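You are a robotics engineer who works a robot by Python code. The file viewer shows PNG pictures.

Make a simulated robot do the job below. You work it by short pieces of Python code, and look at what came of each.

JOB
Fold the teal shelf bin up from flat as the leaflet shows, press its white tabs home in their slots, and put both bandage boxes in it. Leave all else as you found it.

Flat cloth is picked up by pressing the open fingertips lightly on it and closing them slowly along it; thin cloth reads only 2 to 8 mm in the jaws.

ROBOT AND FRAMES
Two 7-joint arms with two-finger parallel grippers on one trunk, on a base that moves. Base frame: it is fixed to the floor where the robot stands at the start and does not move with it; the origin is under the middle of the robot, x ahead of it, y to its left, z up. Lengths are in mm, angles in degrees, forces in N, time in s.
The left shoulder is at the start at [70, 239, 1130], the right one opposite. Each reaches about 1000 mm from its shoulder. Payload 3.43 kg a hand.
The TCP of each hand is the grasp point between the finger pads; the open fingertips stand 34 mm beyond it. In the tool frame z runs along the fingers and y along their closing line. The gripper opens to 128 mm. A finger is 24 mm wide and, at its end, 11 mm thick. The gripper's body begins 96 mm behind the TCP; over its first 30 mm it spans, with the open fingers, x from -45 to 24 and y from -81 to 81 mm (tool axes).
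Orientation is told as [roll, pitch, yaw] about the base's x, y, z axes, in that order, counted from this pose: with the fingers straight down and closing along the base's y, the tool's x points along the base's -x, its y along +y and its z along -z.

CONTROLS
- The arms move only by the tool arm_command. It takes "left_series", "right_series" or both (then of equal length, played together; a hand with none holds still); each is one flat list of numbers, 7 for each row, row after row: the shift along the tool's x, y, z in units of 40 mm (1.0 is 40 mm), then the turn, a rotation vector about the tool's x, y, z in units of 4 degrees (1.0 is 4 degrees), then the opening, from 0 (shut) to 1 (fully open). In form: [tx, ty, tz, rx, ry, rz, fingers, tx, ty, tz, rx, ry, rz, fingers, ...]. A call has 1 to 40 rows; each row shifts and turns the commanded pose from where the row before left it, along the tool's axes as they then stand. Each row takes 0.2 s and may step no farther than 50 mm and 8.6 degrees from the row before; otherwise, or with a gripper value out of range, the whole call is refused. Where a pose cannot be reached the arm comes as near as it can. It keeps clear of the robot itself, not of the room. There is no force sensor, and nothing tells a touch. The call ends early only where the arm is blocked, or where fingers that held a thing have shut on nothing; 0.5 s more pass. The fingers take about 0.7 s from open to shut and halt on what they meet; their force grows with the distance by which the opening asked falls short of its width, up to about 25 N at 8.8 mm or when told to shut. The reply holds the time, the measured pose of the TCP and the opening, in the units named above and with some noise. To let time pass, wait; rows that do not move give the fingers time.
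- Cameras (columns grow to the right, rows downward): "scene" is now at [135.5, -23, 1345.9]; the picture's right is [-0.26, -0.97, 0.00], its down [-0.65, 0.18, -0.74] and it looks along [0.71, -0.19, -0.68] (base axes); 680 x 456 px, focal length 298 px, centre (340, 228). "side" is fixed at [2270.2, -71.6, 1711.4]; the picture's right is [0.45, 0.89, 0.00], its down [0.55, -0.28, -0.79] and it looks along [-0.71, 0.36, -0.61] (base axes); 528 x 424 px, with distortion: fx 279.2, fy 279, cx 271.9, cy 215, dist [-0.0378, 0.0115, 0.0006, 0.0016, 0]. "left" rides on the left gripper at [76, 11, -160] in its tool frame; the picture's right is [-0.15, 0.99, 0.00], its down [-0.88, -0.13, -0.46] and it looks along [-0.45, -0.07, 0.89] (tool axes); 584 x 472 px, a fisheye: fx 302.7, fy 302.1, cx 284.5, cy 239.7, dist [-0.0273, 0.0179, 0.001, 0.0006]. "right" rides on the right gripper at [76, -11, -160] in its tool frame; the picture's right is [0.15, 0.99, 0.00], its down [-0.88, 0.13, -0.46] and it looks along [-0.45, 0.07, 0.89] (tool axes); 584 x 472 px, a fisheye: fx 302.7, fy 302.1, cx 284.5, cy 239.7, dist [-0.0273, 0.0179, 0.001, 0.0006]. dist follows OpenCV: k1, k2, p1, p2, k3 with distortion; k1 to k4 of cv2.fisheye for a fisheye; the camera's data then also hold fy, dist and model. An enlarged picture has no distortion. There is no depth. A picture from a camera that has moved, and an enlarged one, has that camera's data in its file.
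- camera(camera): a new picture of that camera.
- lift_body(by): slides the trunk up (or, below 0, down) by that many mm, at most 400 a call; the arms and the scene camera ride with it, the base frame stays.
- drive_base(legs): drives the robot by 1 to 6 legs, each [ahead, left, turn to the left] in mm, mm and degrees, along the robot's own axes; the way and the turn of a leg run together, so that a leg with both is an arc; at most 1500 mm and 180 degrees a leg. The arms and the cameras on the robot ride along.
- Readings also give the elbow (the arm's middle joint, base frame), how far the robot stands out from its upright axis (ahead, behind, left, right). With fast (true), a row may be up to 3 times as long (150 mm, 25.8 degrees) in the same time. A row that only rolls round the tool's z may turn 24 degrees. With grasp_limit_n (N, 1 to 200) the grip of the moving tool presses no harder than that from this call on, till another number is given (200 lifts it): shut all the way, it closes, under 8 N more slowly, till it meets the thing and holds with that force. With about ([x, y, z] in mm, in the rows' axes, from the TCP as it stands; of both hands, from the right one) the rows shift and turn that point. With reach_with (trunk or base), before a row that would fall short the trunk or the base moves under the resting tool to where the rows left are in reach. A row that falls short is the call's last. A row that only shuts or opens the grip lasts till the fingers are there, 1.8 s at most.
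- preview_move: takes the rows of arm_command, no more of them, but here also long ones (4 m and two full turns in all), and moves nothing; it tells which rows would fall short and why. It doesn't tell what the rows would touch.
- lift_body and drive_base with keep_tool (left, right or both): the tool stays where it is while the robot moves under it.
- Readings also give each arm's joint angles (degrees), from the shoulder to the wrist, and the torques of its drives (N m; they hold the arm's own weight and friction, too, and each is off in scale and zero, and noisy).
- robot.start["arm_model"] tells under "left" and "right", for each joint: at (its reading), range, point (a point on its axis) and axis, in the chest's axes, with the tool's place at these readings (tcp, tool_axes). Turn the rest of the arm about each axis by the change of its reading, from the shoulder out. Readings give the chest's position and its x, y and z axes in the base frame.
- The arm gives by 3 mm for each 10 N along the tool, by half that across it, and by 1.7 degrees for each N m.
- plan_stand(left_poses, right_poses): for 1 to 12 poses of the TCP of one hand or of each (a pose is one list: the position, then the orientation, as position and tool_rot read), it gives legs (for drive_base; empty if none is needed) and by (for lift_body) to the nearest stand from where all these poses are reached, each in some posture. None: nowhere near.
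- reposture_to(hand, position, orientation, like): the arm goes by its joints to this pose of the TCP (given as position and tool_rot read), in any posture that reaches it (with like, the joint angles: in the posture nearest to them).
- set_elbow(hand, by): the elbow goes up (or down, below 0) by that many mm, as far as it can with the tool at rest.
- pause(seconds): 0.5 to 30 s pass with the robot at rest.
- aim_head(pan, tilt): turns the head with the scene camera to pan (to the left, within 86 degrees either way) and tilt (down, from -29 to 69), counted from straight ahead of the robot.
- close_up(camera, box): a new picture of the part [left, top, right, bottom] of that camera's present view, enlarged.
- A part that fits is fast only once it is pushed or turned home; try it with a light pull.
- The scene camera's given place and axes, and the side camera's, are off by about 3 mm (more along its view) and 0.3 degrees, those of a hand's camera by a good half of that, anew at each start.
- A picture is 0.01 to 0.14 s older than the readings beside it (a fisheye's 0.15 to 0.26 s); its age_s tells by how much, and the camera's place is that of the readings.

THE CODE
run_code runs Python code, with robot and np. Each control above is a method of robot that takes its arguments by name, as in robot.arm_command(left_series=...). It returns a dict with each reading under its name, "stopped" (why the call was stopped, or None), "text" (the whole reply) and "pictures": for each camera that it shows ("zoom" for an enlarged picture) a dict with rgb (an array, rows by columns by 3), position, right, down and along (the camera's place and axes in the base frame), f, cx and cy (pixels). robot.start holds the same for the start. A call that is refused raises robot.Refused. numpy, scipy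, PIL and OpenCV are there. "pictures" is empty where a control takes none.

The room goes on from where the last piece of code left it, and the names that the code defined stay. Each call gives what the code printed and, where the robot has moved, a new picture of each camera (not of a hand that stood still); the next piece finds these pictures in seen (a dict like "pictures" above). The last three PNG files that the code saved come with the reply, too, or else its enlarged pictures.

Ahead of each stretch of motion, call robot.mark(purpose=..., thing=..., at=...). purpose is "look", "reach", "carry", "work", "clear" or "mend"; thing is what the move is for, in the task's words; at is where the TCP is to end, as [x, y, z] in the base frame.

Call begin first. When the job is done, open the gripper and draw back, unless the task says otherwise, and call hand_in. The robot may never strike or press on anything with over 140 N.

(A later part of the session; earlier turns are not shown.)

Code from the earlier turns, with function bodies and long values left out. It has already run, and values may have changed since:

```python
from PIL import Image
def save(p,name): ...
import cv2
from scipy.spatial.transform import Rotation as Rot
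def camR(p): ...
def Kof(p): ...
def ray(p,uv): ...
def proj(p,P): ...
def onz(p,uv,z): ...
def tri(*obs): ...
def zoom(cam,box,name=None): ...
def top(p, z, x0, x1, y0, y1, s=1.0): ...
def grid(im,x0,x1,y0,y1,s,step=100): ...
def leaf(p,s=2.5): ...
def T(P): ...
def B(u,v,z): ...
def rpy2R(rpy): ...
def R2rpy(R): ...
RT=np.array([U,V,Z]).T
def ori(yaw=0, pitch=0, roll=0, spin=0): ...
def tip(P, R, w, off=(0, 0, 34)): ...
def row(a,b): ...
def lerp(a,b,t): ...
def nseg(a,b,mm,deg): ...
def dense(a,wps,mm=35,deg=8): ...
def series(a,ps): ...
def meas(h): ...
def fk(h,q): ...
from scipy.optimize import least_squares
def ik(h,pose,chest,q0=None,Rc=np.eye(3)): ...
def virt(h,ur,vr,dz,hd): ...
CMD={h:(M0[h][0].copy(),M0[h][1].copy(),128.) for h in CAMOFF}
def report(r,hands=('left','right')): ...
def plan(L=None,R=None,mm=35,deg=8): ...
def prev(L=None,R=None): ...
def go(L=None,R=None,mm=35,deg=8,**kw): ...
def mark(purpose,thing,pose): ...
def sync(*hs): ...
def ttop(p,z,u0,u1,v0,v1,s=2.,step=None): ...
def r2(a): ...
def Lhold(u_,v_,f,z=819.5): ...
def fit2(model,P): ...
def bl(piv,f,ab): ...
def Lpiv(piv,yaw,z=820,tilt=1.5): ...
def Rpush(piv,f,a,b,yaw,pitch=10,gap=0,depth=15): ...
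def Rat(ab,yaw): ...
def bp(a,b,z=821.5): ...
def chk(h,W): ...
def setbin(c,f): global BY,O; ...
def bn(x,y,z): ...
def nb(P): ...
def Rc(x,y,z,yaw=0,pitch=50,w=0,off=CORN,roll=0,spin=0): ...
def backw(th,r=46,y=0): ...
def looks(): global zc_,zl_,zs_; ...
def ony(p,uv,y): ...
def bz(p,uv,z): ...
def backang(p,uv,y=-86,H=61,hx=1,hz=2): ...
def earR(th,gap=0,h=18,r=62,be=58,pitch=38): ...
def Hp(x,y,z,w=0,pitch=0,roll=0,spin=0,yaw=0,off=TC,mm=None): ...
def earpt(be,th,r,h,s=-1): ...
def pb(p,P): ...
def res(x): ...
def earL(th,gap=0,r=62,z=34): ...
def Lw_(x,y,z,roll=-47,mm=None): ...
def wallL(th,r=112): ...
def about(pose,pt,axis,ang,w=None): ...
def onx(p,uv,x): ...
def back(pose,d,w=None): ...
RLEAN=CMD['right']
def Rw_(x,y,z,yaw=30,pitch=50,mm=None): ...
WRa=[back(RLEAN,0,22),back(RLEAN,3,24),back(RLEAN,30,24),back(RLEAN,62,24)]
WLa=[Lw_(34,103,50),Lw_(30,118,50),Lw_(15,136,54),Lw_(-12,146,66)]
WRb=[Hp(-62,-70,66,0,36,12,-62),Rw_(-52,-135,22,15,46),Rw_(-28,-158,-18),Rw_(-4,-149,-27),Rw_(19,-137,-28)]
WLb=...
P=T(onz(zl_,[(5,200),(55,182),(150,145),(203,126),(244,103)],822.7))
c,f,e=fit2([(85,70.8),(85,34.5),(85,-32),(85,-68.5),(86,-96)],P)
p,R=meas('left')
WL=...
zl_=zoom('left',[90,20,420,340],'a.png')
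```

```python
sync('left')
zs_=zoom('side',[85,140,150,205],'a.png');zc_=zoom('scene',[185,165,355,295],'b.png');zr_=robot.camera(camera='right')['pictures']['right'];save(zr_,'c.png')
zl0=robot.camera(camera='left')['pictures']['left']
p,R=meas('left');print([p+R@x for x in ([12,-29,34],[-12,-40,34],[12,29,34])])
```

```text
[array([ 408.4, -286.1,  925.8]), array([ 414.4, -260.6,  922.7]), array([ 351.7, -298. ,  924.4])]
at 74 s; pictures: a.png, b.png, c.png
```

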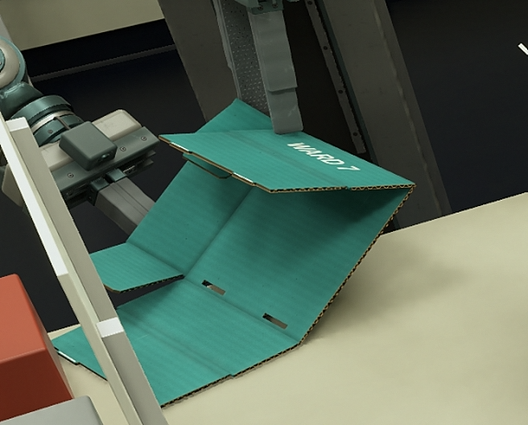

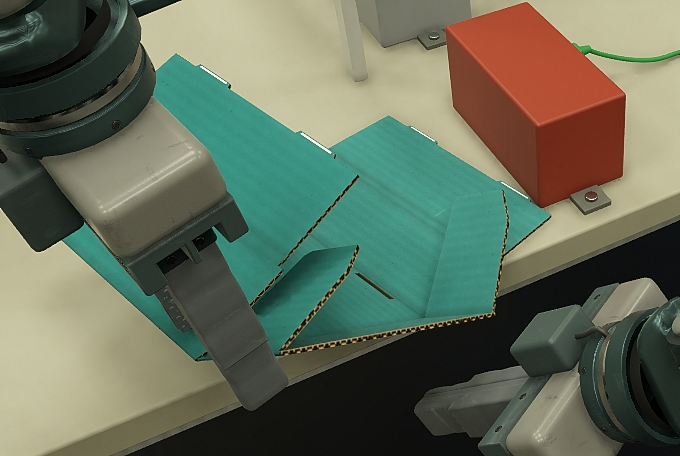

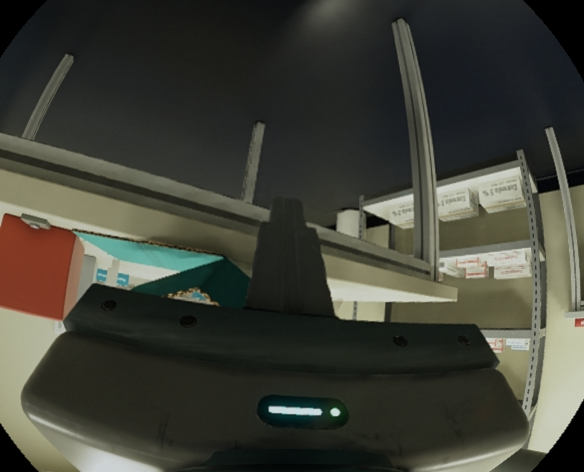

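```python
Oold,BYold=np.array([417.5,-220.7,819.7]),-0.24
def bno(P): return (Oold+np.c_[np.array(P)[:,:2]@r2(BYold).T,np.array(P)[:,2]])@RT.T
zc0=zoom('scene',[60,190,330,371]);zs0=zoom('side',[92,140,180,211])
Pm=[(189,220,3),(7,220,3),(189,-220,3),(7,-220,3),(197,152.4,3),(197,-152.4,3)]
def fitcam(p,P,uv):
    def f(d):
        q=dict(p);q['position']=p['position']+d;return np.r_[(proj(q,bno(P))-uv).ravel(),0.05*d]
    s=least_squares(f,np.zeros(3));print(s.x,s.fun);return s.x
DC=fitcam(zc0,Pm,np.array([(77,218),(74,391),(551,53),(626,157),(166,183),(492,71)]))
DS=fitcam(zs0,[(195,88,3),(189,-220,3),(7,-220,3),(197,-152.4,3),(7,220,3)],np.array([(398,243),(82,338),(43,259),(158,319),(456,141)]))
_zoom=zoom
def zoom(cam,box,name=None):
    p=dict(_zoom(cam,box,name))
    if cam=='scene': p['position']=p['position']+camR(p).T@(camR(zc0)@DC)
    if cam=='side': p['position']=p['position']+DS
    if cam=='right': p['position']=p['position']-1.1*np.array(p['right'])-2*np.array(p['down'])
    return p
def Hm(R=np.eye(3),t=(0,0,0)):
    M=np.eye(4);M[:3,:3]=R;M[:3,3]=t;return M
def rx(a):return Rot.from_euler('x',a,degrees=True).as_matrix()
def ry(a):return Rot.from_euler('y',a,degrees=True).as_matrix()
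def rz(a):return Rot.from_euler('z',a,degrees=True).as_matrix()
def hinge(R,p): p=np.array(p,float);return Hm(R,p-R@p)
NAMES=['u','v','yaw','tilt','be','eL','eR','aL','aR','fL','fR']
def frames(S):
    F={'floor':Hm(rz(S['yaw']),(S['u'],S['v'],821.2))@hinge(rx(S['tilt']),(0,-88.7,0))}
    F['back']=F['floor']@hinge(ry(S['be']),(0,0,0))
    for k,s in (('L',1),('R',-1)):
        F['ear'+k]=F['back']@hinge(rx(s*S['e'+k]),(0,s*85.5,0))
        F['wall'+k]=F['floor']@hinge(rx(s*S['a'+k]),(0,s*88.7,0))
        F['ridge'+k]=F['wall'+k]@hinge(rx(s*S['f'+k]/2),(0,s*152.4,0))
        F['flap'+k]=F['ridge'+k]@hinge(rx(s*S['f'+k]/2),(0,s*158.7,0))
    return F
POLY={'floor':[(0,88.7),(195,88.7),(195,-88.7),(0,-88.7)],'back':[(0,85.5),(-62,85.5),(-62,-85.5),(0,-85.5)]}
for k,s in (('L',1),('R',-1)):
    for n,pl in dict(ear=[(-3,85.5),(-60,85.5),(-55,152),(-43,178),(-8,178),(-3,172)],wall=[(0,88.7),(0,152.4),(197,152.4),(197,88.7)],ridge=[(4,152.4),(4,158.7),(193,158.7),(193,152.4)],flap=[(4,158.7),(7,220),(189,220),(193,158.7)]).items():
        POLY[n+k]=[(x,s*y) for x,y in pl]
def mp(F,n,xy): return (F[n]@[xy[0],xy[1],0,1])[:3]
def fitS(S,free,obs):
    def f(x):
        F=frames({**S,**dict(zip(free,x))});return np.concatenate([proj(p,RT@mp(F,n,xy))[0]-uv for p,n,xy,uv in obs])
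    s=least_squares(f,[S[k] for k in free],loss='soft_l1',f_scale=3);S={**S,**dict(zip(free,s.x))};print({k:round(float(v_),1) for k,v_ in S.items()},np.abs(s.fun).reshape(-1,2).max(1));return S
def overlay(p,S,name):
    im=np.asarray(p['rgb']).astype('uint8').copy();F=frames(S)
    for n,pl in POLY.items():
        uv=proj(p,np.array([mp(F,n,x) for x in pl])@RT.T);cv2.polylines(im,[np.round(uv).astype('int32')],True,(255,0,255),1)
    Image.fromarray(im).save(name)
zs_=zoom('side',[85,140,150,205]);zc_=zoom('scene',[185,165,355,295])
S=dict(u=430,v=-305,yaw=12,tilt=35,be=50,eL=150,eR=59,aL=130,aR=35,fL=5,fR=0)
obs=[(zc_,'flapR',(7,-220),(550,216)),(zc_,'flapR',(189,-220),(389,116)),(zc_,'flapL',(7,220),(358,177)),(zc_,'flapL',(189,220),(177,54)),(zc_,'back',(-62,-85.5),(494,315)),(zc_,'back',(-62,85.5),(279,353)),(zc_,'earR',(-43,-178),(503,192)),(zc_,'earL',(-43,178),(357,246)),
(zs_,'floor',(195,88.7),(414,186)),(zs_,'floor',(195,-88.7),(301,344)),(zs_,'flapL',(189,220),(269,191)),(zs_,'flapL',(7,220),(160,136)),(zs_,'back',(-62,85.5),(237,98)),(zs_,'wallR',(197,-152.4),(234,376)),
(zl_,'floor',(195,88.7),(53,471)),(zl_,'floor',(0,88.7),(336,409)),(zl_,'flapL',(7,220),(230,148)),(zl_,'back',(-62,85.5),(420,365)),(zl_,'back',(-62,-85.5),(361,108)),(zl_,'wallL',(0,152.4),(303,307)),(zl_,'earL',(-43,178),(301,209))]
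S=fitS(S,NAMES[:-1],obs)
overlay(zs_,S,'a.png');overlay(zc_,S,'b.png');overlay(zl_,S,'c.png')
F=frames(S)
for n,xy in [('floor',(0,88.7)),('floor',(0,-88.7)),('wallL',(0,152.4)),('back',(-62,85.5)),('back',(-62,-85.5)),('flapR',(7,-220)),('flapL',(7,220))]: print(n,xy,mp(F,n,xy))
p,R=meas('left')
for x in ([12,-29,34],[-12,-40,34],[12,29,34],[-12,29,34]): print((np.linalg.inv(F['wallL'])@np.r_[p+R@x,1])[:3],(np.linalg.inv(F['back'])@np.r_[p+R@x,1])[:3])
```

```text
[ 2.2  0.3 -4.6] [ 0.7  0.4  1.2  1.3  0.4 -0.5  0.6  1.  -0.8 -1.2 -2.9 -1.8  0.1  0.
 -0.2]
[ 2.8  2.8 -9. ] [ 0.6 -0.2 -0.9 -0.5  0.8  0.4 -0.8 -0.8  0.4  1.4  0.1  0.1 -0.4]
{'u': 408.3, 'v': -322.6, 'yaw': 17.2, 'tilt': 32.7, 'be': 32.2, 'eL': 147.6, 'eR': 59.9, 'aL': 131.2, 'aR': 32.5, 'fL': -6.4, 'fR': 0.0} [1.1 0.7 4.9 0.7 0.9 3.5 0.4 0.2 1.1 2.2 2.9 1.9 0.8 1.7 3.7 2.3 2.4 3.6
 2.7 0.9 2.5]
floor (0, 88.7) [ 390.4 -264.8  917.1]
floor (0, -88.7) [ 434.6 -407.3  821.2]
wallL (0, 152.4) [ 408.5 -323.3  934.8]
back (-62, 85.5) [ 346.3 -300.   943.2]
back (-62, -85.5) [ 389.  -437.4  850.7]
flapR (7, -220) [ 480.2 -530.7  820.7]
flapL (7, 220) [ 433.7 -380.9  960.4]
[ 11.  115.8  -1.2] [-2.  71.8 23.8]
[24.2 93.2 -4.5] [17.1 89.1 18.3]
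[-46.8 110.2  -1.4] [-48.7  75.6 -10.5]
[-44.5  86.5  -4.7] [-38.4  93.7 -22.4]
at 74 s; pictures: a.png, b.png, c.png
```

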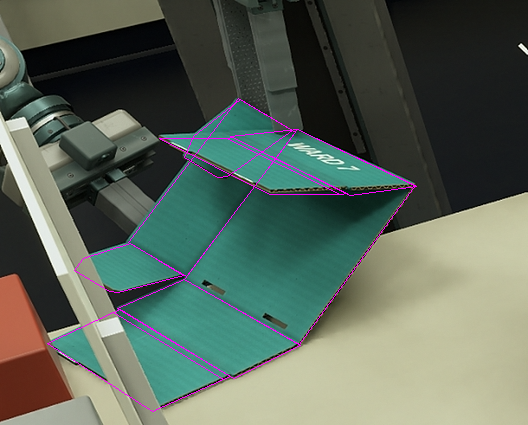

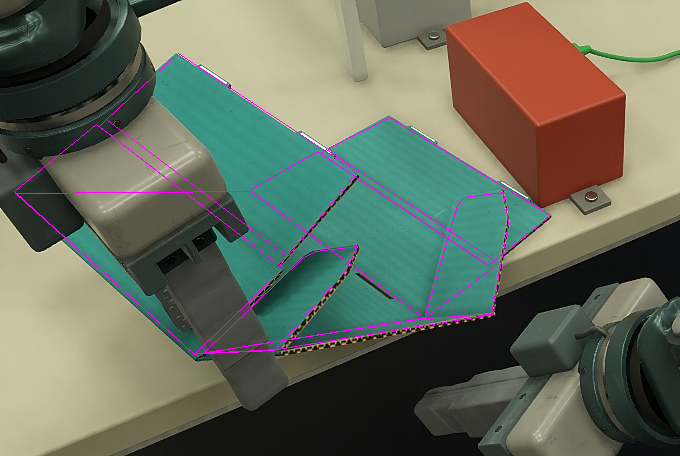

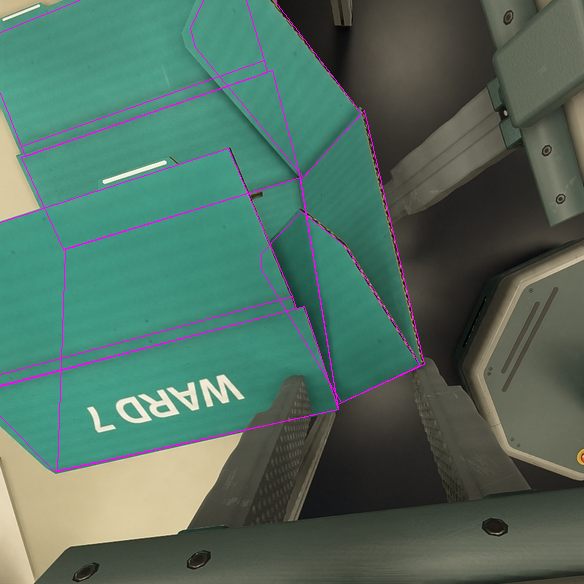

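```python
def pinch(S,h,y,rho,w,hh=22,d=0):
    M=frames(S)['back'];r_=np.radians(rho);z=np.array([np.cos(r_),np.sin(r_),0]);yy=np.array([0,0,1. if h=='right' else -1.])
    Rl=np.array([np.cross(yy,z),yy,z]).T
    return back(tip((M@[-hh,y,0,1])[:3],M[:3,:3]@Rl,w),d)
def Smix(A,B_,t): return {k:A[k]+(B_[k]-A[k])*t for k in A}
S1={**S,'u':419,'v':-225,'yaw':0,'tilt':0,'be':60}
sync('right')
for rho in (25,15,5):
    pre=pinch(S,'right',-42,rho,30,d=70)
    mid=lerp(CMD['right'],pre,0.5);mid=tip([345,-425,818],mid[1],15)
    WR=[mid,pre,pinch(S,'right',-42,rho,30)]+[pinch(Smix(S,S1,t),'right',-42,rho,0) for t in (0.33,0.66,1)]
    prev(R=WR)
    if rho==25: chk('right',WR)
```

```text
preview: every row is in reach
right [ 345. -425.  818.] [  95.   53. -128.  122. -134.    2.  -78.] 0.0 elbow [  29. -834. 1137.] wrist [ 214. -613.  961.]
right [ 369. -439.  869.] [  94.   53. -133.  114. -121.  -28.  -34.] 0.0 elbow [  24. -837. 1127.] wrist [ 220. -659.  917.]
right [ 407. -381.  856.] [  86.   46. -124.  111. -111.  -22.  -43.] 0.0 elbow [  72. -810. 1094.] wrist [ 259. -602.  904.]
right [ 406. -343.  852.] [ 101.   36. -136.  118.  -62.  -19.  -83.] 0.0 elbow [ 128. -769. 1175.] wrist [ 259. -543.  959.]
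right [ 406. -306.  847.] [ 109.   25. -137.  122.  -10.  -21. -120.] 0.0 elbow [ 177. -703. 1238.] wrist [ 267. -469. 1010.]
right [ 408. -267.  840.] [ 116.   10. -136.  120.   31.  -24. -140.] 0.0 elbow [ 214. -604. 1296.] wrist [ 286. -381. 1052.]
preview: right hand would fall short: row 6 (row 6: the arm would meet the other arm; short by 4.0 mm and 1.0 degrees; the last pose is in reach with the trunk moved by 50.0 mm; with reach_with the robot looks for a place from which the rows are in reach)
preview: right hand would fall short: row 6 (row 6: the arm would meet the other arm; short by 18.0 mm and 6.0 degrees; the last pose is in reach with the trunk moved by 100.0 mm; with reach_with the robot looks for a place from which the rows are in reach)
at 74 s; pictures: scene, side
```

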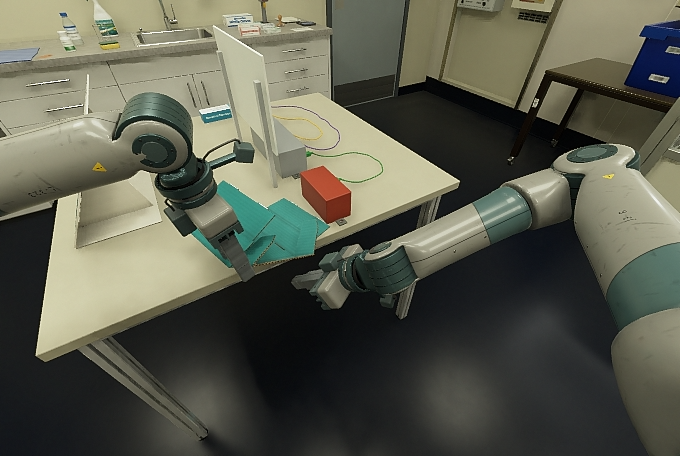

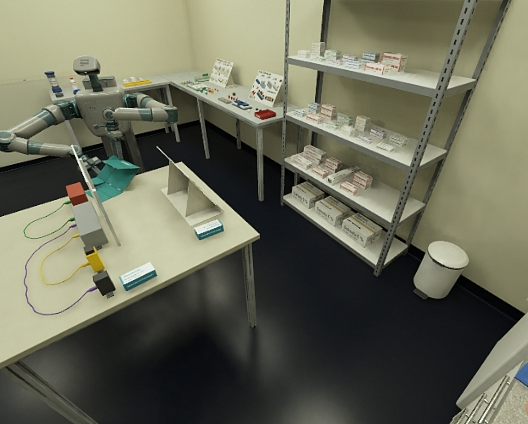

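```python
pre=pinch(S,'right',-40,24,32,d=70)
mid=lerp(CMD['right'],pre,0.55);mid=tip([333,-432,824],mid[1],15)
WR=[mid,pre]
D,n=plan(R=WR,mm=22,deg=7)
if prev(R=D['right']):
    mark('mend','back wall of the shelf bin',pinch(S,'right',-40,24,32));go(R=WR,mm=22,deg=7)
zr_=zoom('right',[140,60,440,340]);overlay(zr_,S,'a.png');zc_=zoom('scene',[185,165,355,295]);overlay(zc_,S,'b.png')
```

```text
preview: every row is in reach
t 78.7 stopped None chest [-147.5 -197.7 1131.5]
right tip [ 367.1 -436.2  869.6] err [-0.3  0.1 -1. ] rot [-0.1  0.1 -0.1] w 30.3 q [  92.   55. -129.  116. -121.  -23.  -35.] tq [18.9  0.2 10.7  3.1  0.1 -1.1  0. ] elbow [   8. -845. 1121.]
at 79 s; pictures: scene, right, side, a.png, b.png
```

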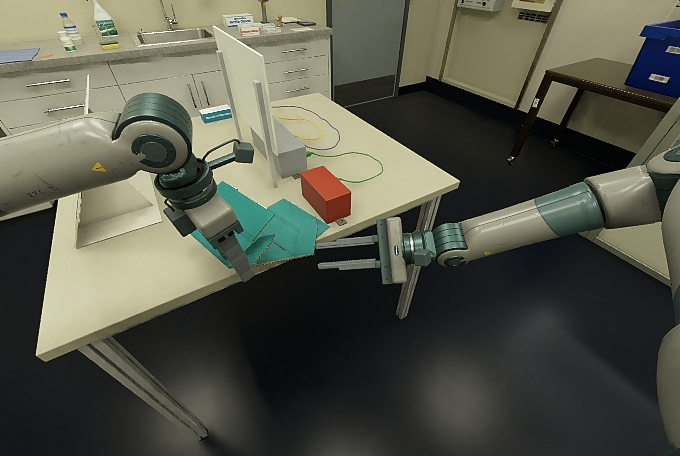

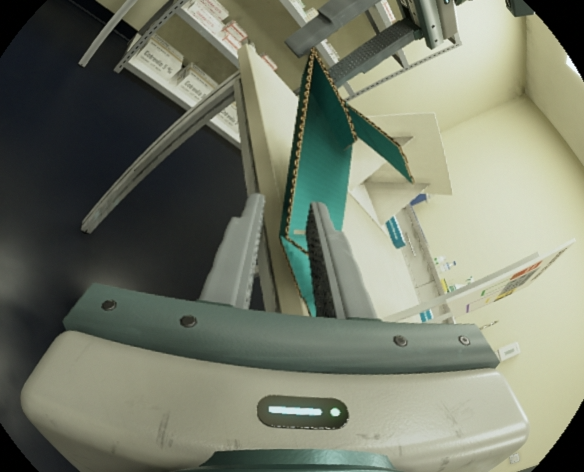

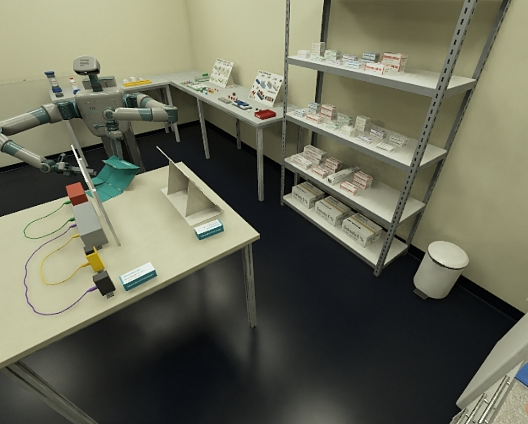

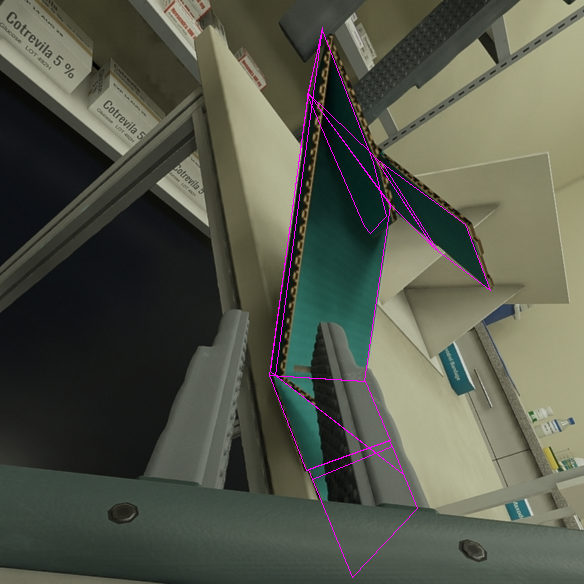

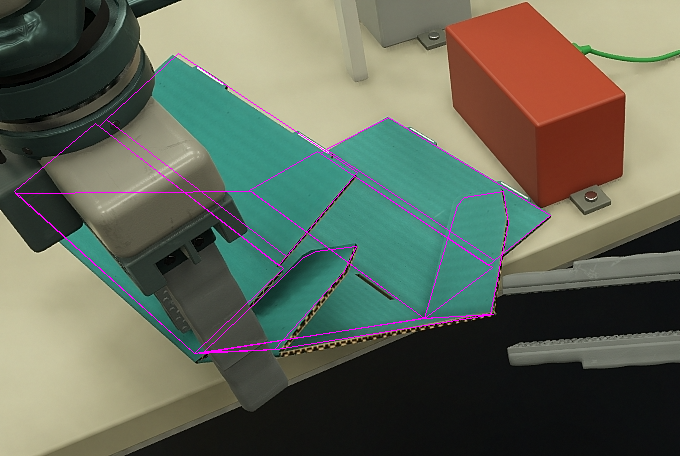

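```python
g=pinch(S,'right',-40,24,32);g=(g[0]+1.5*g[1][:,1],g[1],32)
WR=[g,(g[0],g[1],0)]
mark('mend','back wall of the shelf bin',g);go(R=WR,mm=20)
zr_=zoom('right',[140,0,440,300]);overlay(zr_,S,'a.png');zc_=zoom('scene',[185,165,355,295]);overlay(zc_,S,'b.png')
```

```text
t 80.4 stopped None chest [-147.1 -197.7 1131.6]
right tip [ 409.6 -378.9  855.7] err [ 2.1  1.3 -2.7] rot [-0.3 -0.2  0.1] w 2.6 q [  83.   48. -118.  113. -112.  -17.  -44.] tq [19.2  1.1 10.   4.4  0.2 -0.7  0.1] elbow [  59. -816. 1078.]
at 80 s; pictures: scene, right, side, a.png, b.png
```

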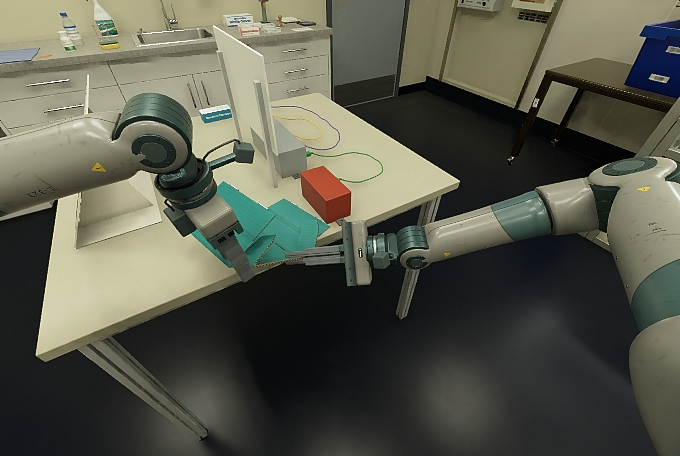

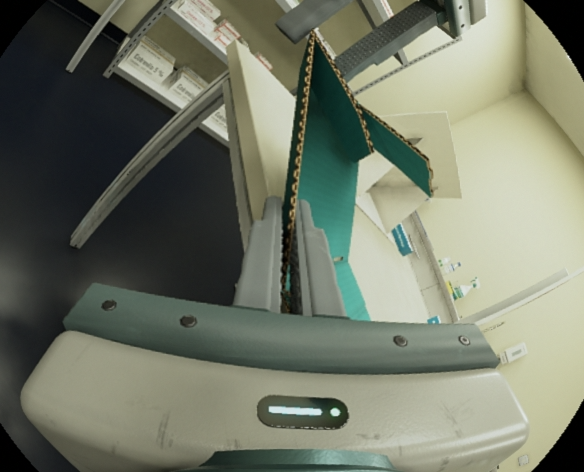

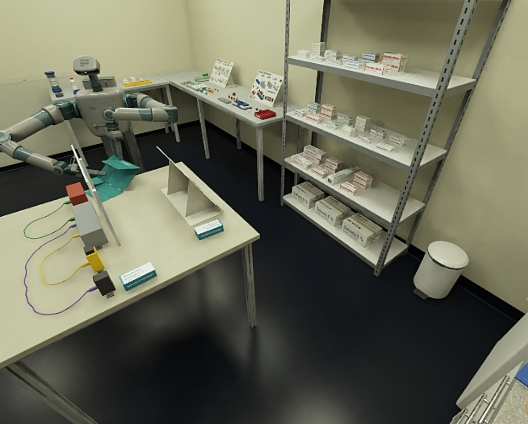

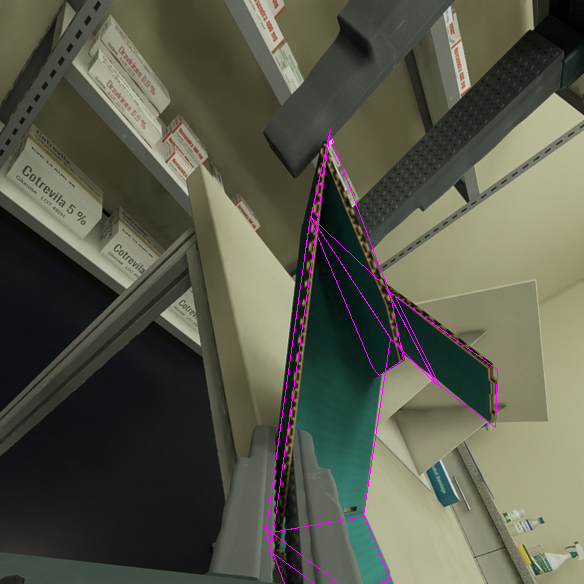

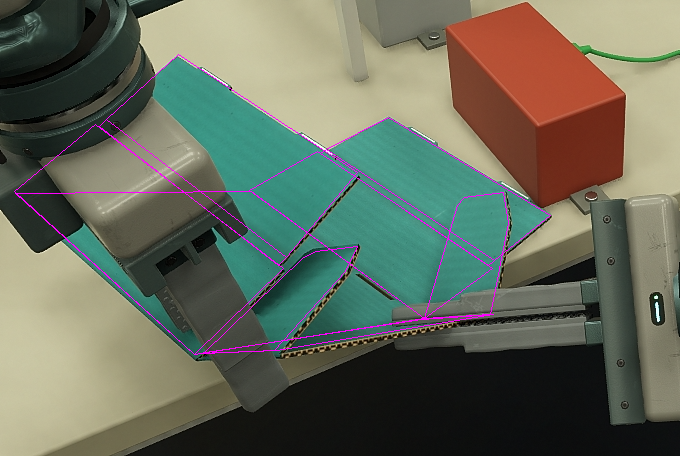

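```python
sync('left');L0=CMD['left'];ydir=np.r_[r2(S['yaw'])@[0,1],0];xdir=np.r_[r2(S['yaw'])@[1,0],0]
c0=L0[0]+L0[1]@[12,0,34]
def Lrel(dy,dz,roll,w=60): return tip(c0+dy*ydir+[0,0,dz],Rot.from_rotvec(xdir*np.radians(roll)).as_matrix()@L0[1],w,off=(12,0,34))
WL=[Lrel(5,8,-1),Lrel(13,16,-3),Lrel(26,20,-7),Lrel(42,20,-12),Lrel(62,18,-16),Lrel(90,15,-18)]
if prev(L=WL):
    mark('mend','left side wall of the shelf bin',WL[-1]);go(L=WL,mm=14)
zs_=zoom('side',[85,130,165,205],'a.png');zc_=zoom('scene',[140,140,355,295],'b.png');zl_=zoom('left',[60,10,400,340],'c.png')
```

```text
preview: every row is in reach
t 83.6 stopped None chest [-147.2 -197.4 1131.6]
left tip [ 350.8 -198.8  933.4] err [-0.4 -3.5 -1.7] rot [-0.5  0.2 -0. ] w 60.6 q [ 82.  53. -71. 139. -97.  78.  23.] tq [19.1  4.2  8.6 -0.5 -0.4 -0.8  0.3] elbow [ 346.  248. 1103.]
at 84 s; pictures: scene, left, side, a.png, b.png, c.png
```

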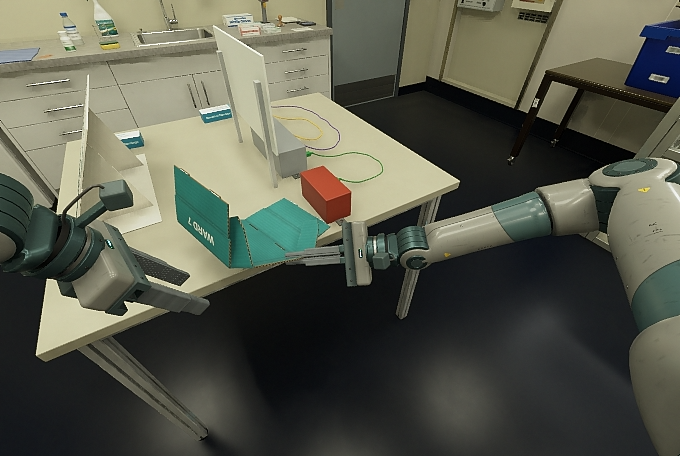

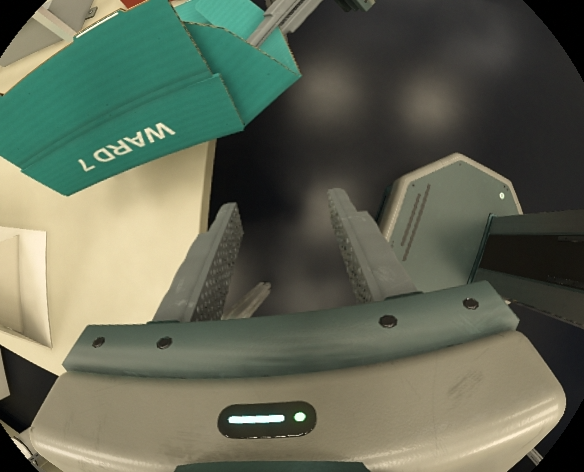

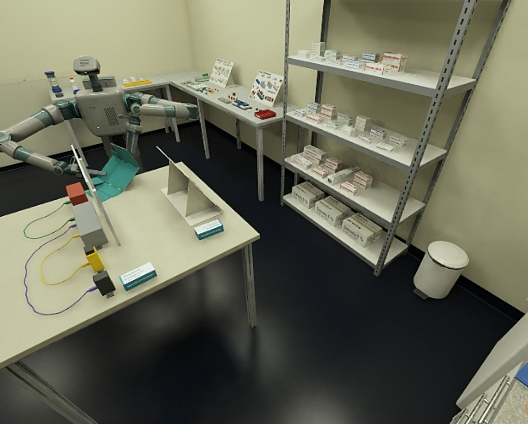

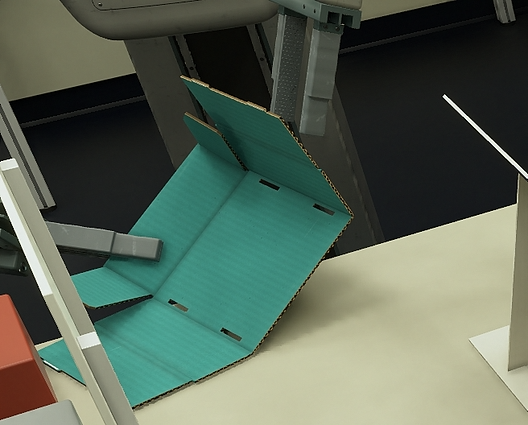

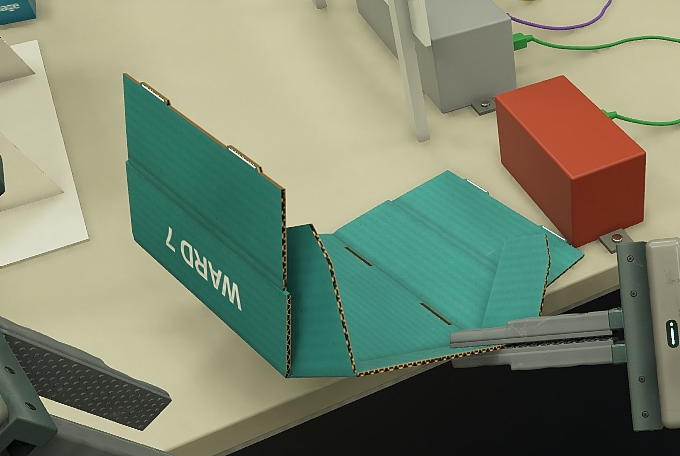

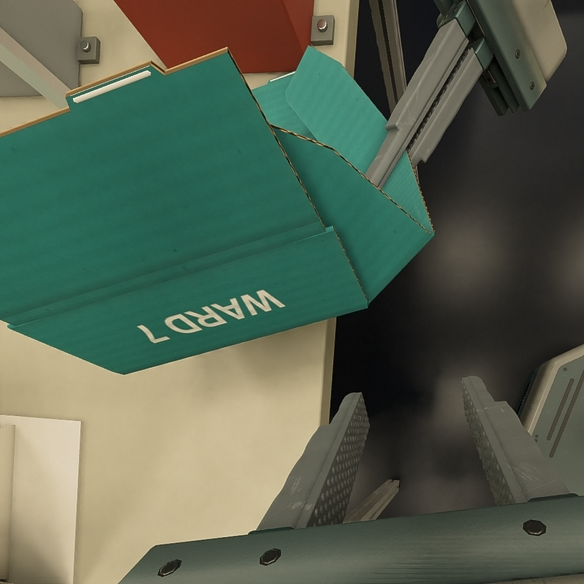

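```python
S.update(aL=90,eL=100)
obs=[(zc_,'flapR',(7,-220),(583,255)),(zc_,'flapR',(189,-220),(447,170)),(zc_,'flapL',(7,220),(284,189)),(zc_,'flapL',(189,220),(125,73)),(zc_,'back',(-62,85.5),(355,375)),(zc_,'earR',(-43,-178),(545,234)),(zc_,'earL',(-43,178),(311,224)),(zc_,'wallL',(0,152.4),(289,293)),(zc_,'floor',(0,88.7),(288,376)),
(zs_,'floor',(195,88.7),(351,216)),(zs_,'floor',(195,-88.7),(252,355)),(zs_,'flapL',(189,220),(280,119)),(zs_,'flapL',(7,220),(181,77)),(zs_,'back',(-62,85.5),(198,143)),(zs_,'earL',(-43,178),(185,113)),
(zl_,'floor',(195,88.7),(124,373)),(zl_,'floor',(0,88.7),(367,307)),(zl_,'flapL',(7,220),(227,49)),(zl_,'back',(-62,85.5),(433,233)),(zl_,'wallL',(0,152.4),(331,227))]
SG=dict(S)
S=fitS(S,NAMES[:-1],obs)
overlay(zs_,S,'a.png')
```

```text
{'u': 408.2, 'v': -324.4, 'yaw': 17.6, 'tilt': 31.8, 'be': 30.4, 'eL': 84.8, 'eR': 60.2, 'aL': 75.2, 'aR': 31.2, 'fL': 0.3, 'fR': 0.0} [1.7 1.8 6.7 1.4 2.1 0.8 2.4 4.2 2.8 3.  0.4 1.2 0.6 2.2 1.  4.  3.4 1.3
 4.5 2.7]
at 84 s; pictures: a.png
```

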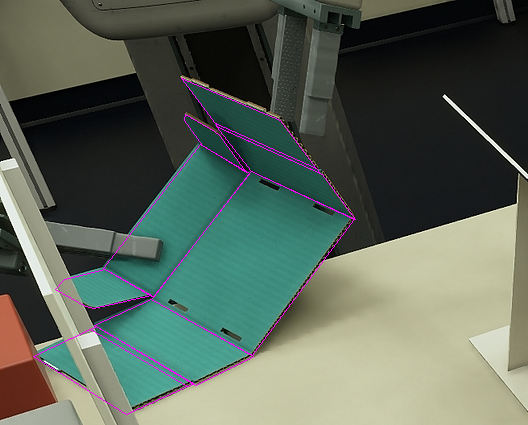

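```python
sync('right')
G=np.linalg.inv(frames(S)['back'])@Hm(CMD['right'][1],CMD['right'][0]);print(G@[0,0,34,1],G[:3,1]*57.3)
def held(S_,G,w=0,dz=0): M=frames(S_)['back']@G;return (M[:3,3]+[0,0,dz],M[:3,:3],w)
Sm={**S,'u':413,'v':-308,'yaw':12,'tilt':0,'be':48}
S1={**S,'u':419,'v':-238,'yaw':0,'tilt':0,'be':60}
WR=[held(Smix(S,Sm,t),G,dz=1) for t in (0.17,0.33,0.5,0.67,0.83,1)]+[held(Smix(Sm,S1,t),G,dz=1-t) for t in (0.2,0.4,0.6,0.8,1)]
O=np.array([419,-238,819.7]);BY=0
WL=[Hp(-22,45,178,60,0,-18,90)]
if prev(L=WL,R=WR):
    mark('mend','teal shelf bin',WR[-1])
    DL=dense(CMD['left'],WL,25);DR=dense(CMD['right'],WR,20,5)
    go(L=DL+[DL[-1]]*(len(DR)-len(DL)),R=DR,mm=30)
zs_=zoom('side',[85,130,175,205],'a.png');zc_=zoom('scene',[100,170,355,330],'b.png');zl_=zoom('left',[60,10,400,340],'c.png')
```

```text
[-19.8 -40.8   0.3   1. ] [ 1.6 -0.5 57.3]
preview: every row is in reach
t 87.6 stopped None chest [-145.8 -196.5 1130.6]
left tip [ 398.  -193.1  995.7] err [ 1.1  0.2 -2.1] rot [-0.4  0.1 -0.3] w 60.6 q [ 91.  48. -70. 120. -79.  89.   0.] tq [22.8  2.8  9.6 -0.9 -0.1 -0.6  0.4] elbow [ 364.  210. 1147.]
right tip [ 406.9 -275.5  840.2] err [-2.4  3.2  1.6] rot [ 0.2  0.1 -0.1] w 2.5 q [  78.   26.  -88.  120. -123.   62.  -13.] tq [23.2  0.6 12.2  2.3 -0.3 -0.6 -0. ] elbow [ 180. -707. 1050.]
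at 88 s; pictures: scene, right, left, side, a.png, b.png, c.png
```

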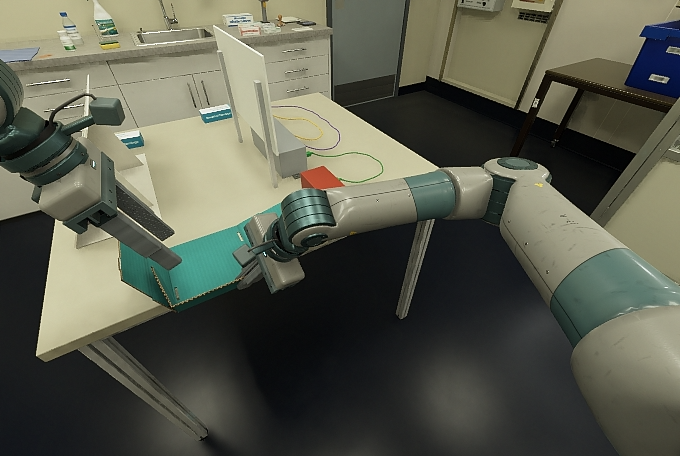

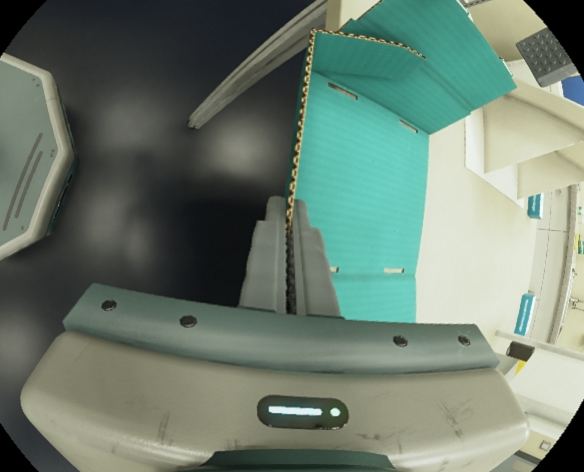

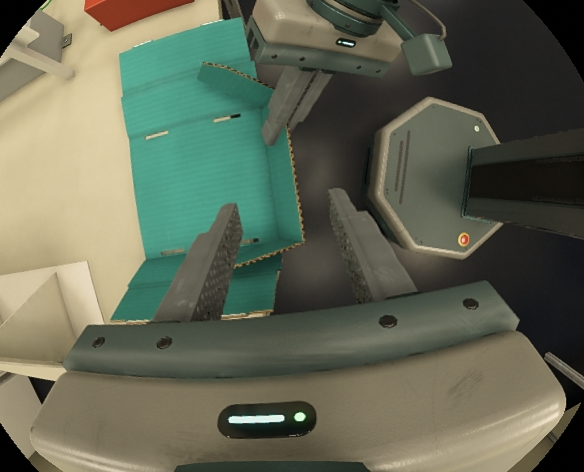

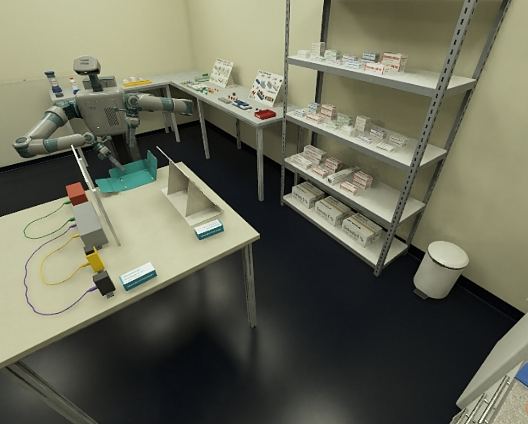

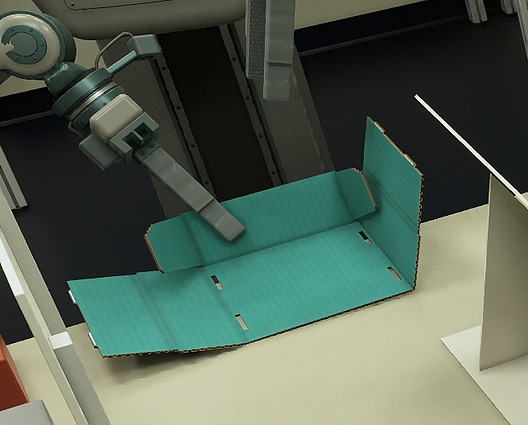

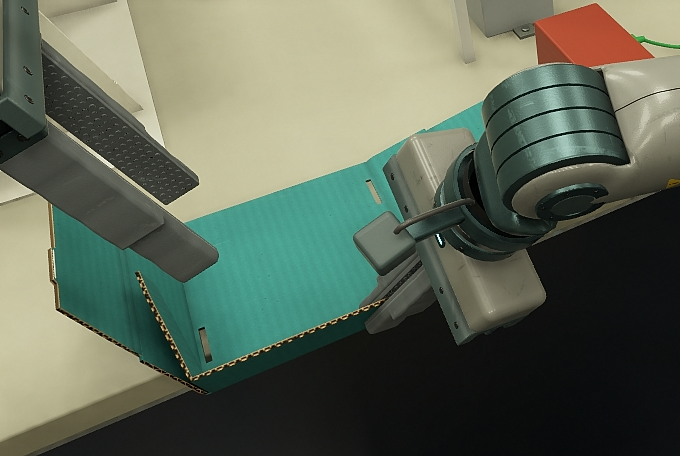

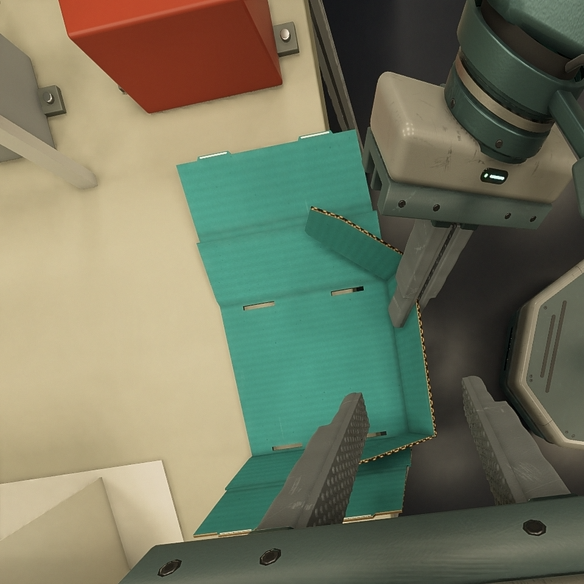

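```python
S={**S1,'aR':18,'aL':65}
obs=[(zc_,'flapL',(7,220),(57,309)),(zc_,'back',(-62,85.5),(192,378)),(zc_,'earL',(-43,178),(137,273)),(zc_,'floor',(0,88.7),(208,393)),(zc_,'floor',(195,-88.7),(366,161)),
(zs_,'floor',(195,88.7),(414,290)),(zs_,'floor',(195,-88.7),(246,343)),(zs_,'flapL',(189,220),(421,173)),(zs_,'flapL',(7,220),(368,117)),(zs_,'flapR',(189,-220),(102,356)),(zs_,'flapR',(7,-220),(67,282)),(zs_,'earR',(-43,-178),(146,235)),(zs_,'earL',(-43,178),(362,173)),
(zl_,'floor',(195,88.7),(251,456)),(zl_,'flapL',(7,220),(403,511)),(zl_,'flapL',(189,220),(194,536)),(zl_,'back',(-62,85.5),(435,436)),(zl_,'flapR',(189,-220),(177,165)),(zl_,'flapR',(7,-220),(355,130)),(zl_,'earR',(-43,-178),(312,208)),(zl_,'floor',(29,-82.4),(363,289)),(zl_,'floor',(168.3,-82.4),(243,308))]
S=fitS(S,NAMES,obs)
overlay(zs_,S,'a.png');overlay(zl_,S,'b.png')
# simple hand model for clearance checks
def boxpts(lo,hi,st=7):
    ax=[np.linspace(a,b,max(2,int((b-a)/st)+1)) for a,b in zip(lo,hi)];P=np.array(np.meshgrid(*ax)).reshape(3,-1).T
    return P[((P==lo)|(P==hi)).any(1)]
def cyl(r,z0,z1):
    a=np.linspace(0,2*np.pi,36);return np.vstack([np.c_[r*np.cos(a),r*np.sin(a),np.full(36,z)] for z in np.arange(z0,z1+1,10)])
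def handparts(h,pose):
    w=pose[2]/2;s=1 if h=='left' else -1
    D={'f+':np.vstack([boxpts((-12,w,-8),(12,w+11,34),4),boxpts((-12,w,-96),(12,w+17,-8),5)]),'f-':np.vstack([boxpts((-12,-w-11,-8),(12,-w,34),4),boxpts((-12,-w-17,-96),(12,-w,-8),5)]),
    'body':np.vstack([boxpts((-25,-max(75,w+17),-145),(25,max(75,w+17),-96)),boxpts((-46,-22,-150),(-25,22,-98)),cyl(46,-205,-145),cyl(55,-285,-205)]),'cam':boxpts((54,s*11-22,-200),(104,s*11+22,-152))}
    return {k:P@pose[1].T+pose[0] for k,P in D.items()}
from scipy.spatial import cKDTree
def blankpts(S):
    F=frames(S);D={}
    for n,pl in POLY.items():
        pl=np.array(pl,'float32');lo,hi=pl.min(0),pl.max(0)
        g=[(x,y) for x in np.arange(lo[0],hi[0],4) for y in np.arange(lo[1],hi[1],4) if cv2.pointPolygonTest(pl,(float(x),float(y)),False)>=0]
        g=np.vstack([g]+[np.linspace(pl[i],pl[(i+1)%len(pl)],40) for i in range(len(pl))])
        D[n]=np.c_[g,np.zeros(len(g)),np.ones(len(g))]@F[n][:3].T
    return D
ENV={'red':boxpts((490,-610,820),(640,-524,902)),'board':boxpts((682,-495,900),(1120,-466,1186),12),'leaf':np.vstack([np.linspace((u_,30,822),(u_,-122,1088),30) for u_ in np.arange(724,1150,15)])}
def mind(A,Bd,skip=()):
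    out=[]
    for kb,Q in Bd.items():
        t=cKDTree(Q)
        for ka,P in A.items():
            if (ka,kb) not in skip: out.append((round(float(t.query(P)[0].min())),ka,kb))
    return sorted(out)[:3]
SKB=[('f+','back'),('f-','back')]
O=np.array([S['u'],S['v'],819.7]);BY=S['yaw']
for y,rho in ((22,-20),(25,-25),(15,-25)):
    gl=pinch(S,'left',y,rho,30);HL=handparts('left',gl)
    print(y,rho,mind(HL,handparts('right',CMD['right'])),mind(HL,blankpts(S),SKB),mind(handparts('left',pinch({**S,'be':90},'left',y,rho,3)),blankpts({**S,'be':90}),SKB))
    chk('left',[back(gl,55),gl])
```

```text
{'u': 416.4, 'v': -236.6, 'yaw': 0.1, 'tilt': 1.0, 'be': 60.8, 'eL': 81.7, 'eR': 62.2, 'aL': 65.6, 'aR': 21.6, 'fL': 8.1, 'fR': -13.6} [1.7 1.8 0.8 1.1 1.1 1.  0.7 1.9 0.7 0.4 0.2 2.2 1.3 1.6 1.5 0.8 2.4 0.4
 0.7 0.3 2.1 0.9]
22 -20 [(8, 'cam', 'cam'), (42, 'f+', 'f-'), (42, 'f-', 'f+')] [(23, 'f+', 'floor'), (23, 'f-', 'floor'), (37, 'f-', 'earL')] [(18, 'f+', 'floor'), (18, 'f-', 'floor'), (25, 'body', 'flapL')]
left [ 380. -197.  888.] [  69.   45.  -68.  144. -126.   96.   10.] 8.3 elbow [ 357.  200. 1023.] wrist [ 267. -113. 1114.]
left [ 406. -215.  842.] [  64.   44.  -72.  140. -135.   91.    8.] 0.0 elbow [349. 197. 994.] wrist [ 282. -127. 1066.]
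25 -25 [(30, 'cam', 'cam'), (45, 'f-', 'f+'), (46, 'f+', 'f-')] [(22, 'f-', 'floor'), (23, 'f+', 'floor'), (29, 'f-', 'earL')] [(11, 'body', 'flapL'), (17, 'f+', 'floor'), (17, 'f-', 'floor')]
left [ 381. -189.  886.] [  63.   50.  -62.  144. -126.   89.    4.] 12.4 elbow [ 332.  236. 1007.] wrist [ 278.  -83. 1105.]
left [ 406. -212.  842.] [  58.   47.  -66.  140. -136.   86.    3.] 0.0 elbow [327. 224. 975.] wrist [ 286. -102. 1058.]
15 -25 [(20, 'cam', 'cam'), (35, 'f-', 'f+'), (36, 'f+', 'f-')] [(22, 'f-', 'floor'), (23, 'f+', 'floor'), (38, 'f-', 'earL')] [(17, 'f+', 'floor'), (17, 'f-', 'floor'), (20, 'body', 'flapL')]
left [ 381. -199.  886.] [  64.   48.  -64.  144. -127.   89.    6.] 9.8 elbow [ 340.  225. 1009.] wrist [ 274.  -93. 1105.]
left [ 406. -222.  842.] [  59.   46.  -68.  140. -136.   86.    4.] 0.0 elbow [334. 213. 978.] wrist [ 286. -112. 1058.]
at 88 s; pictures: a.png, b.png
```

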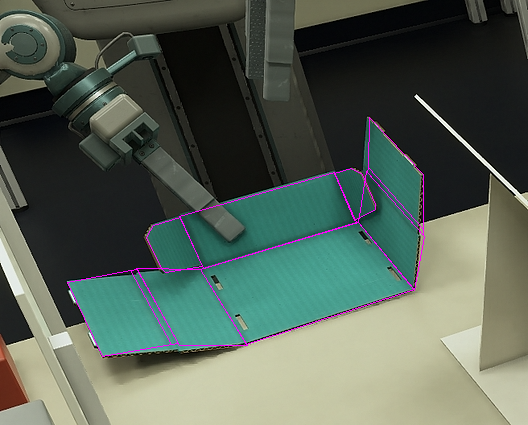

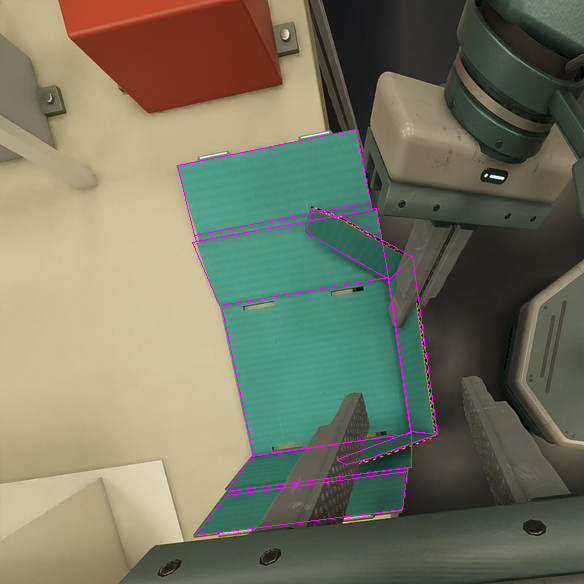

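```python
S.update(tilt=0,aL=69,fL=2,aR=14,fR=0)
gl=pinch(S,'left',23,-25,0)
mw=nb(mp(frames(S),'back',(-42,23)))
g20=about(gl,mw,(0,1,0),20,46)
WL=[back(g20,62)+(30,),g20+(20,),about(gl,mw,(0,1,0),10,34),gl[:2]+(22,)]
BP=blankpts(S);HR=handparts('right',CMD['right'])
for w in dense(CMD['left'],WL): 
    H=handparts('left',w);print(mind(H,BP)[:2],mind(H,HR)[0])
if prev(L=WL):
    mark('reach','back wall of the shelf bin',WL[-1]);go(L=WL)
zl_=zoom('left',[140,60,440,340]);overlay(zl_,S,'a.png')
```

```text
[(79, 'f-', 'earL'), (81, 'f-', 'flapL')] (80, 'f+', 'cam')
[(59, 'f-', 'earL'), (66, 'f+', 'back')] (90, 'f+', 'cam')
[(41, 'f+', 'back'), (42, 'f-', 'earL')] (96, 'f-', 'f+')
[(20, 'f+', 'back'), (30, 'f-', 'earL')] (84, 'cam', 'cam')
[(16, 'f+', 'back'), (27, 'f-', 'back')] (72, 'cam', 'cam')
[(16, 'f+', 'back'), (23, 'f-', 'back')] (59, 'cam', 'cam')
[(16, 'f+', 'back'), (18, 'f-', 'back')] (47, 'cam', 'cam')
[(13, 'f-', 'back'), (16, 'f+', 'back')] (36, 'cam', 'cam')
[(13, 'f-', 'back'), (15, 'f+', 'back')] (31, 'cam', 'cam')
[(12, 'f-', 'back'), (14, 'f+', 'back')] (31, 'cam', 'cam')
[(12, 'f+', 'back'), (12, 'f-', 'back')] (31, 'cam', 'cam')
[(11, 'f+', 'back'), (11, 'f-', 'back')] (31, 'cam', 'cam')
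preview: every row is in reach
t 90.5 stopped None chest [-146.4 -196.5 1128.9]
left tip [ 406.5 -214.5  837. ] err [ 1.2 -0.7 -3.4] rot [-0.4  0.4 -0.2] w 21.7 q [  68.   50.  -79.  141. -137.   78.   10.] tq [19.4  6.7  8.5  2.4 -0.8 -0.5  0.5] elbow [ 339.  237. 1024.]
at 91 s; pictures: scene, left, side, a.png
```

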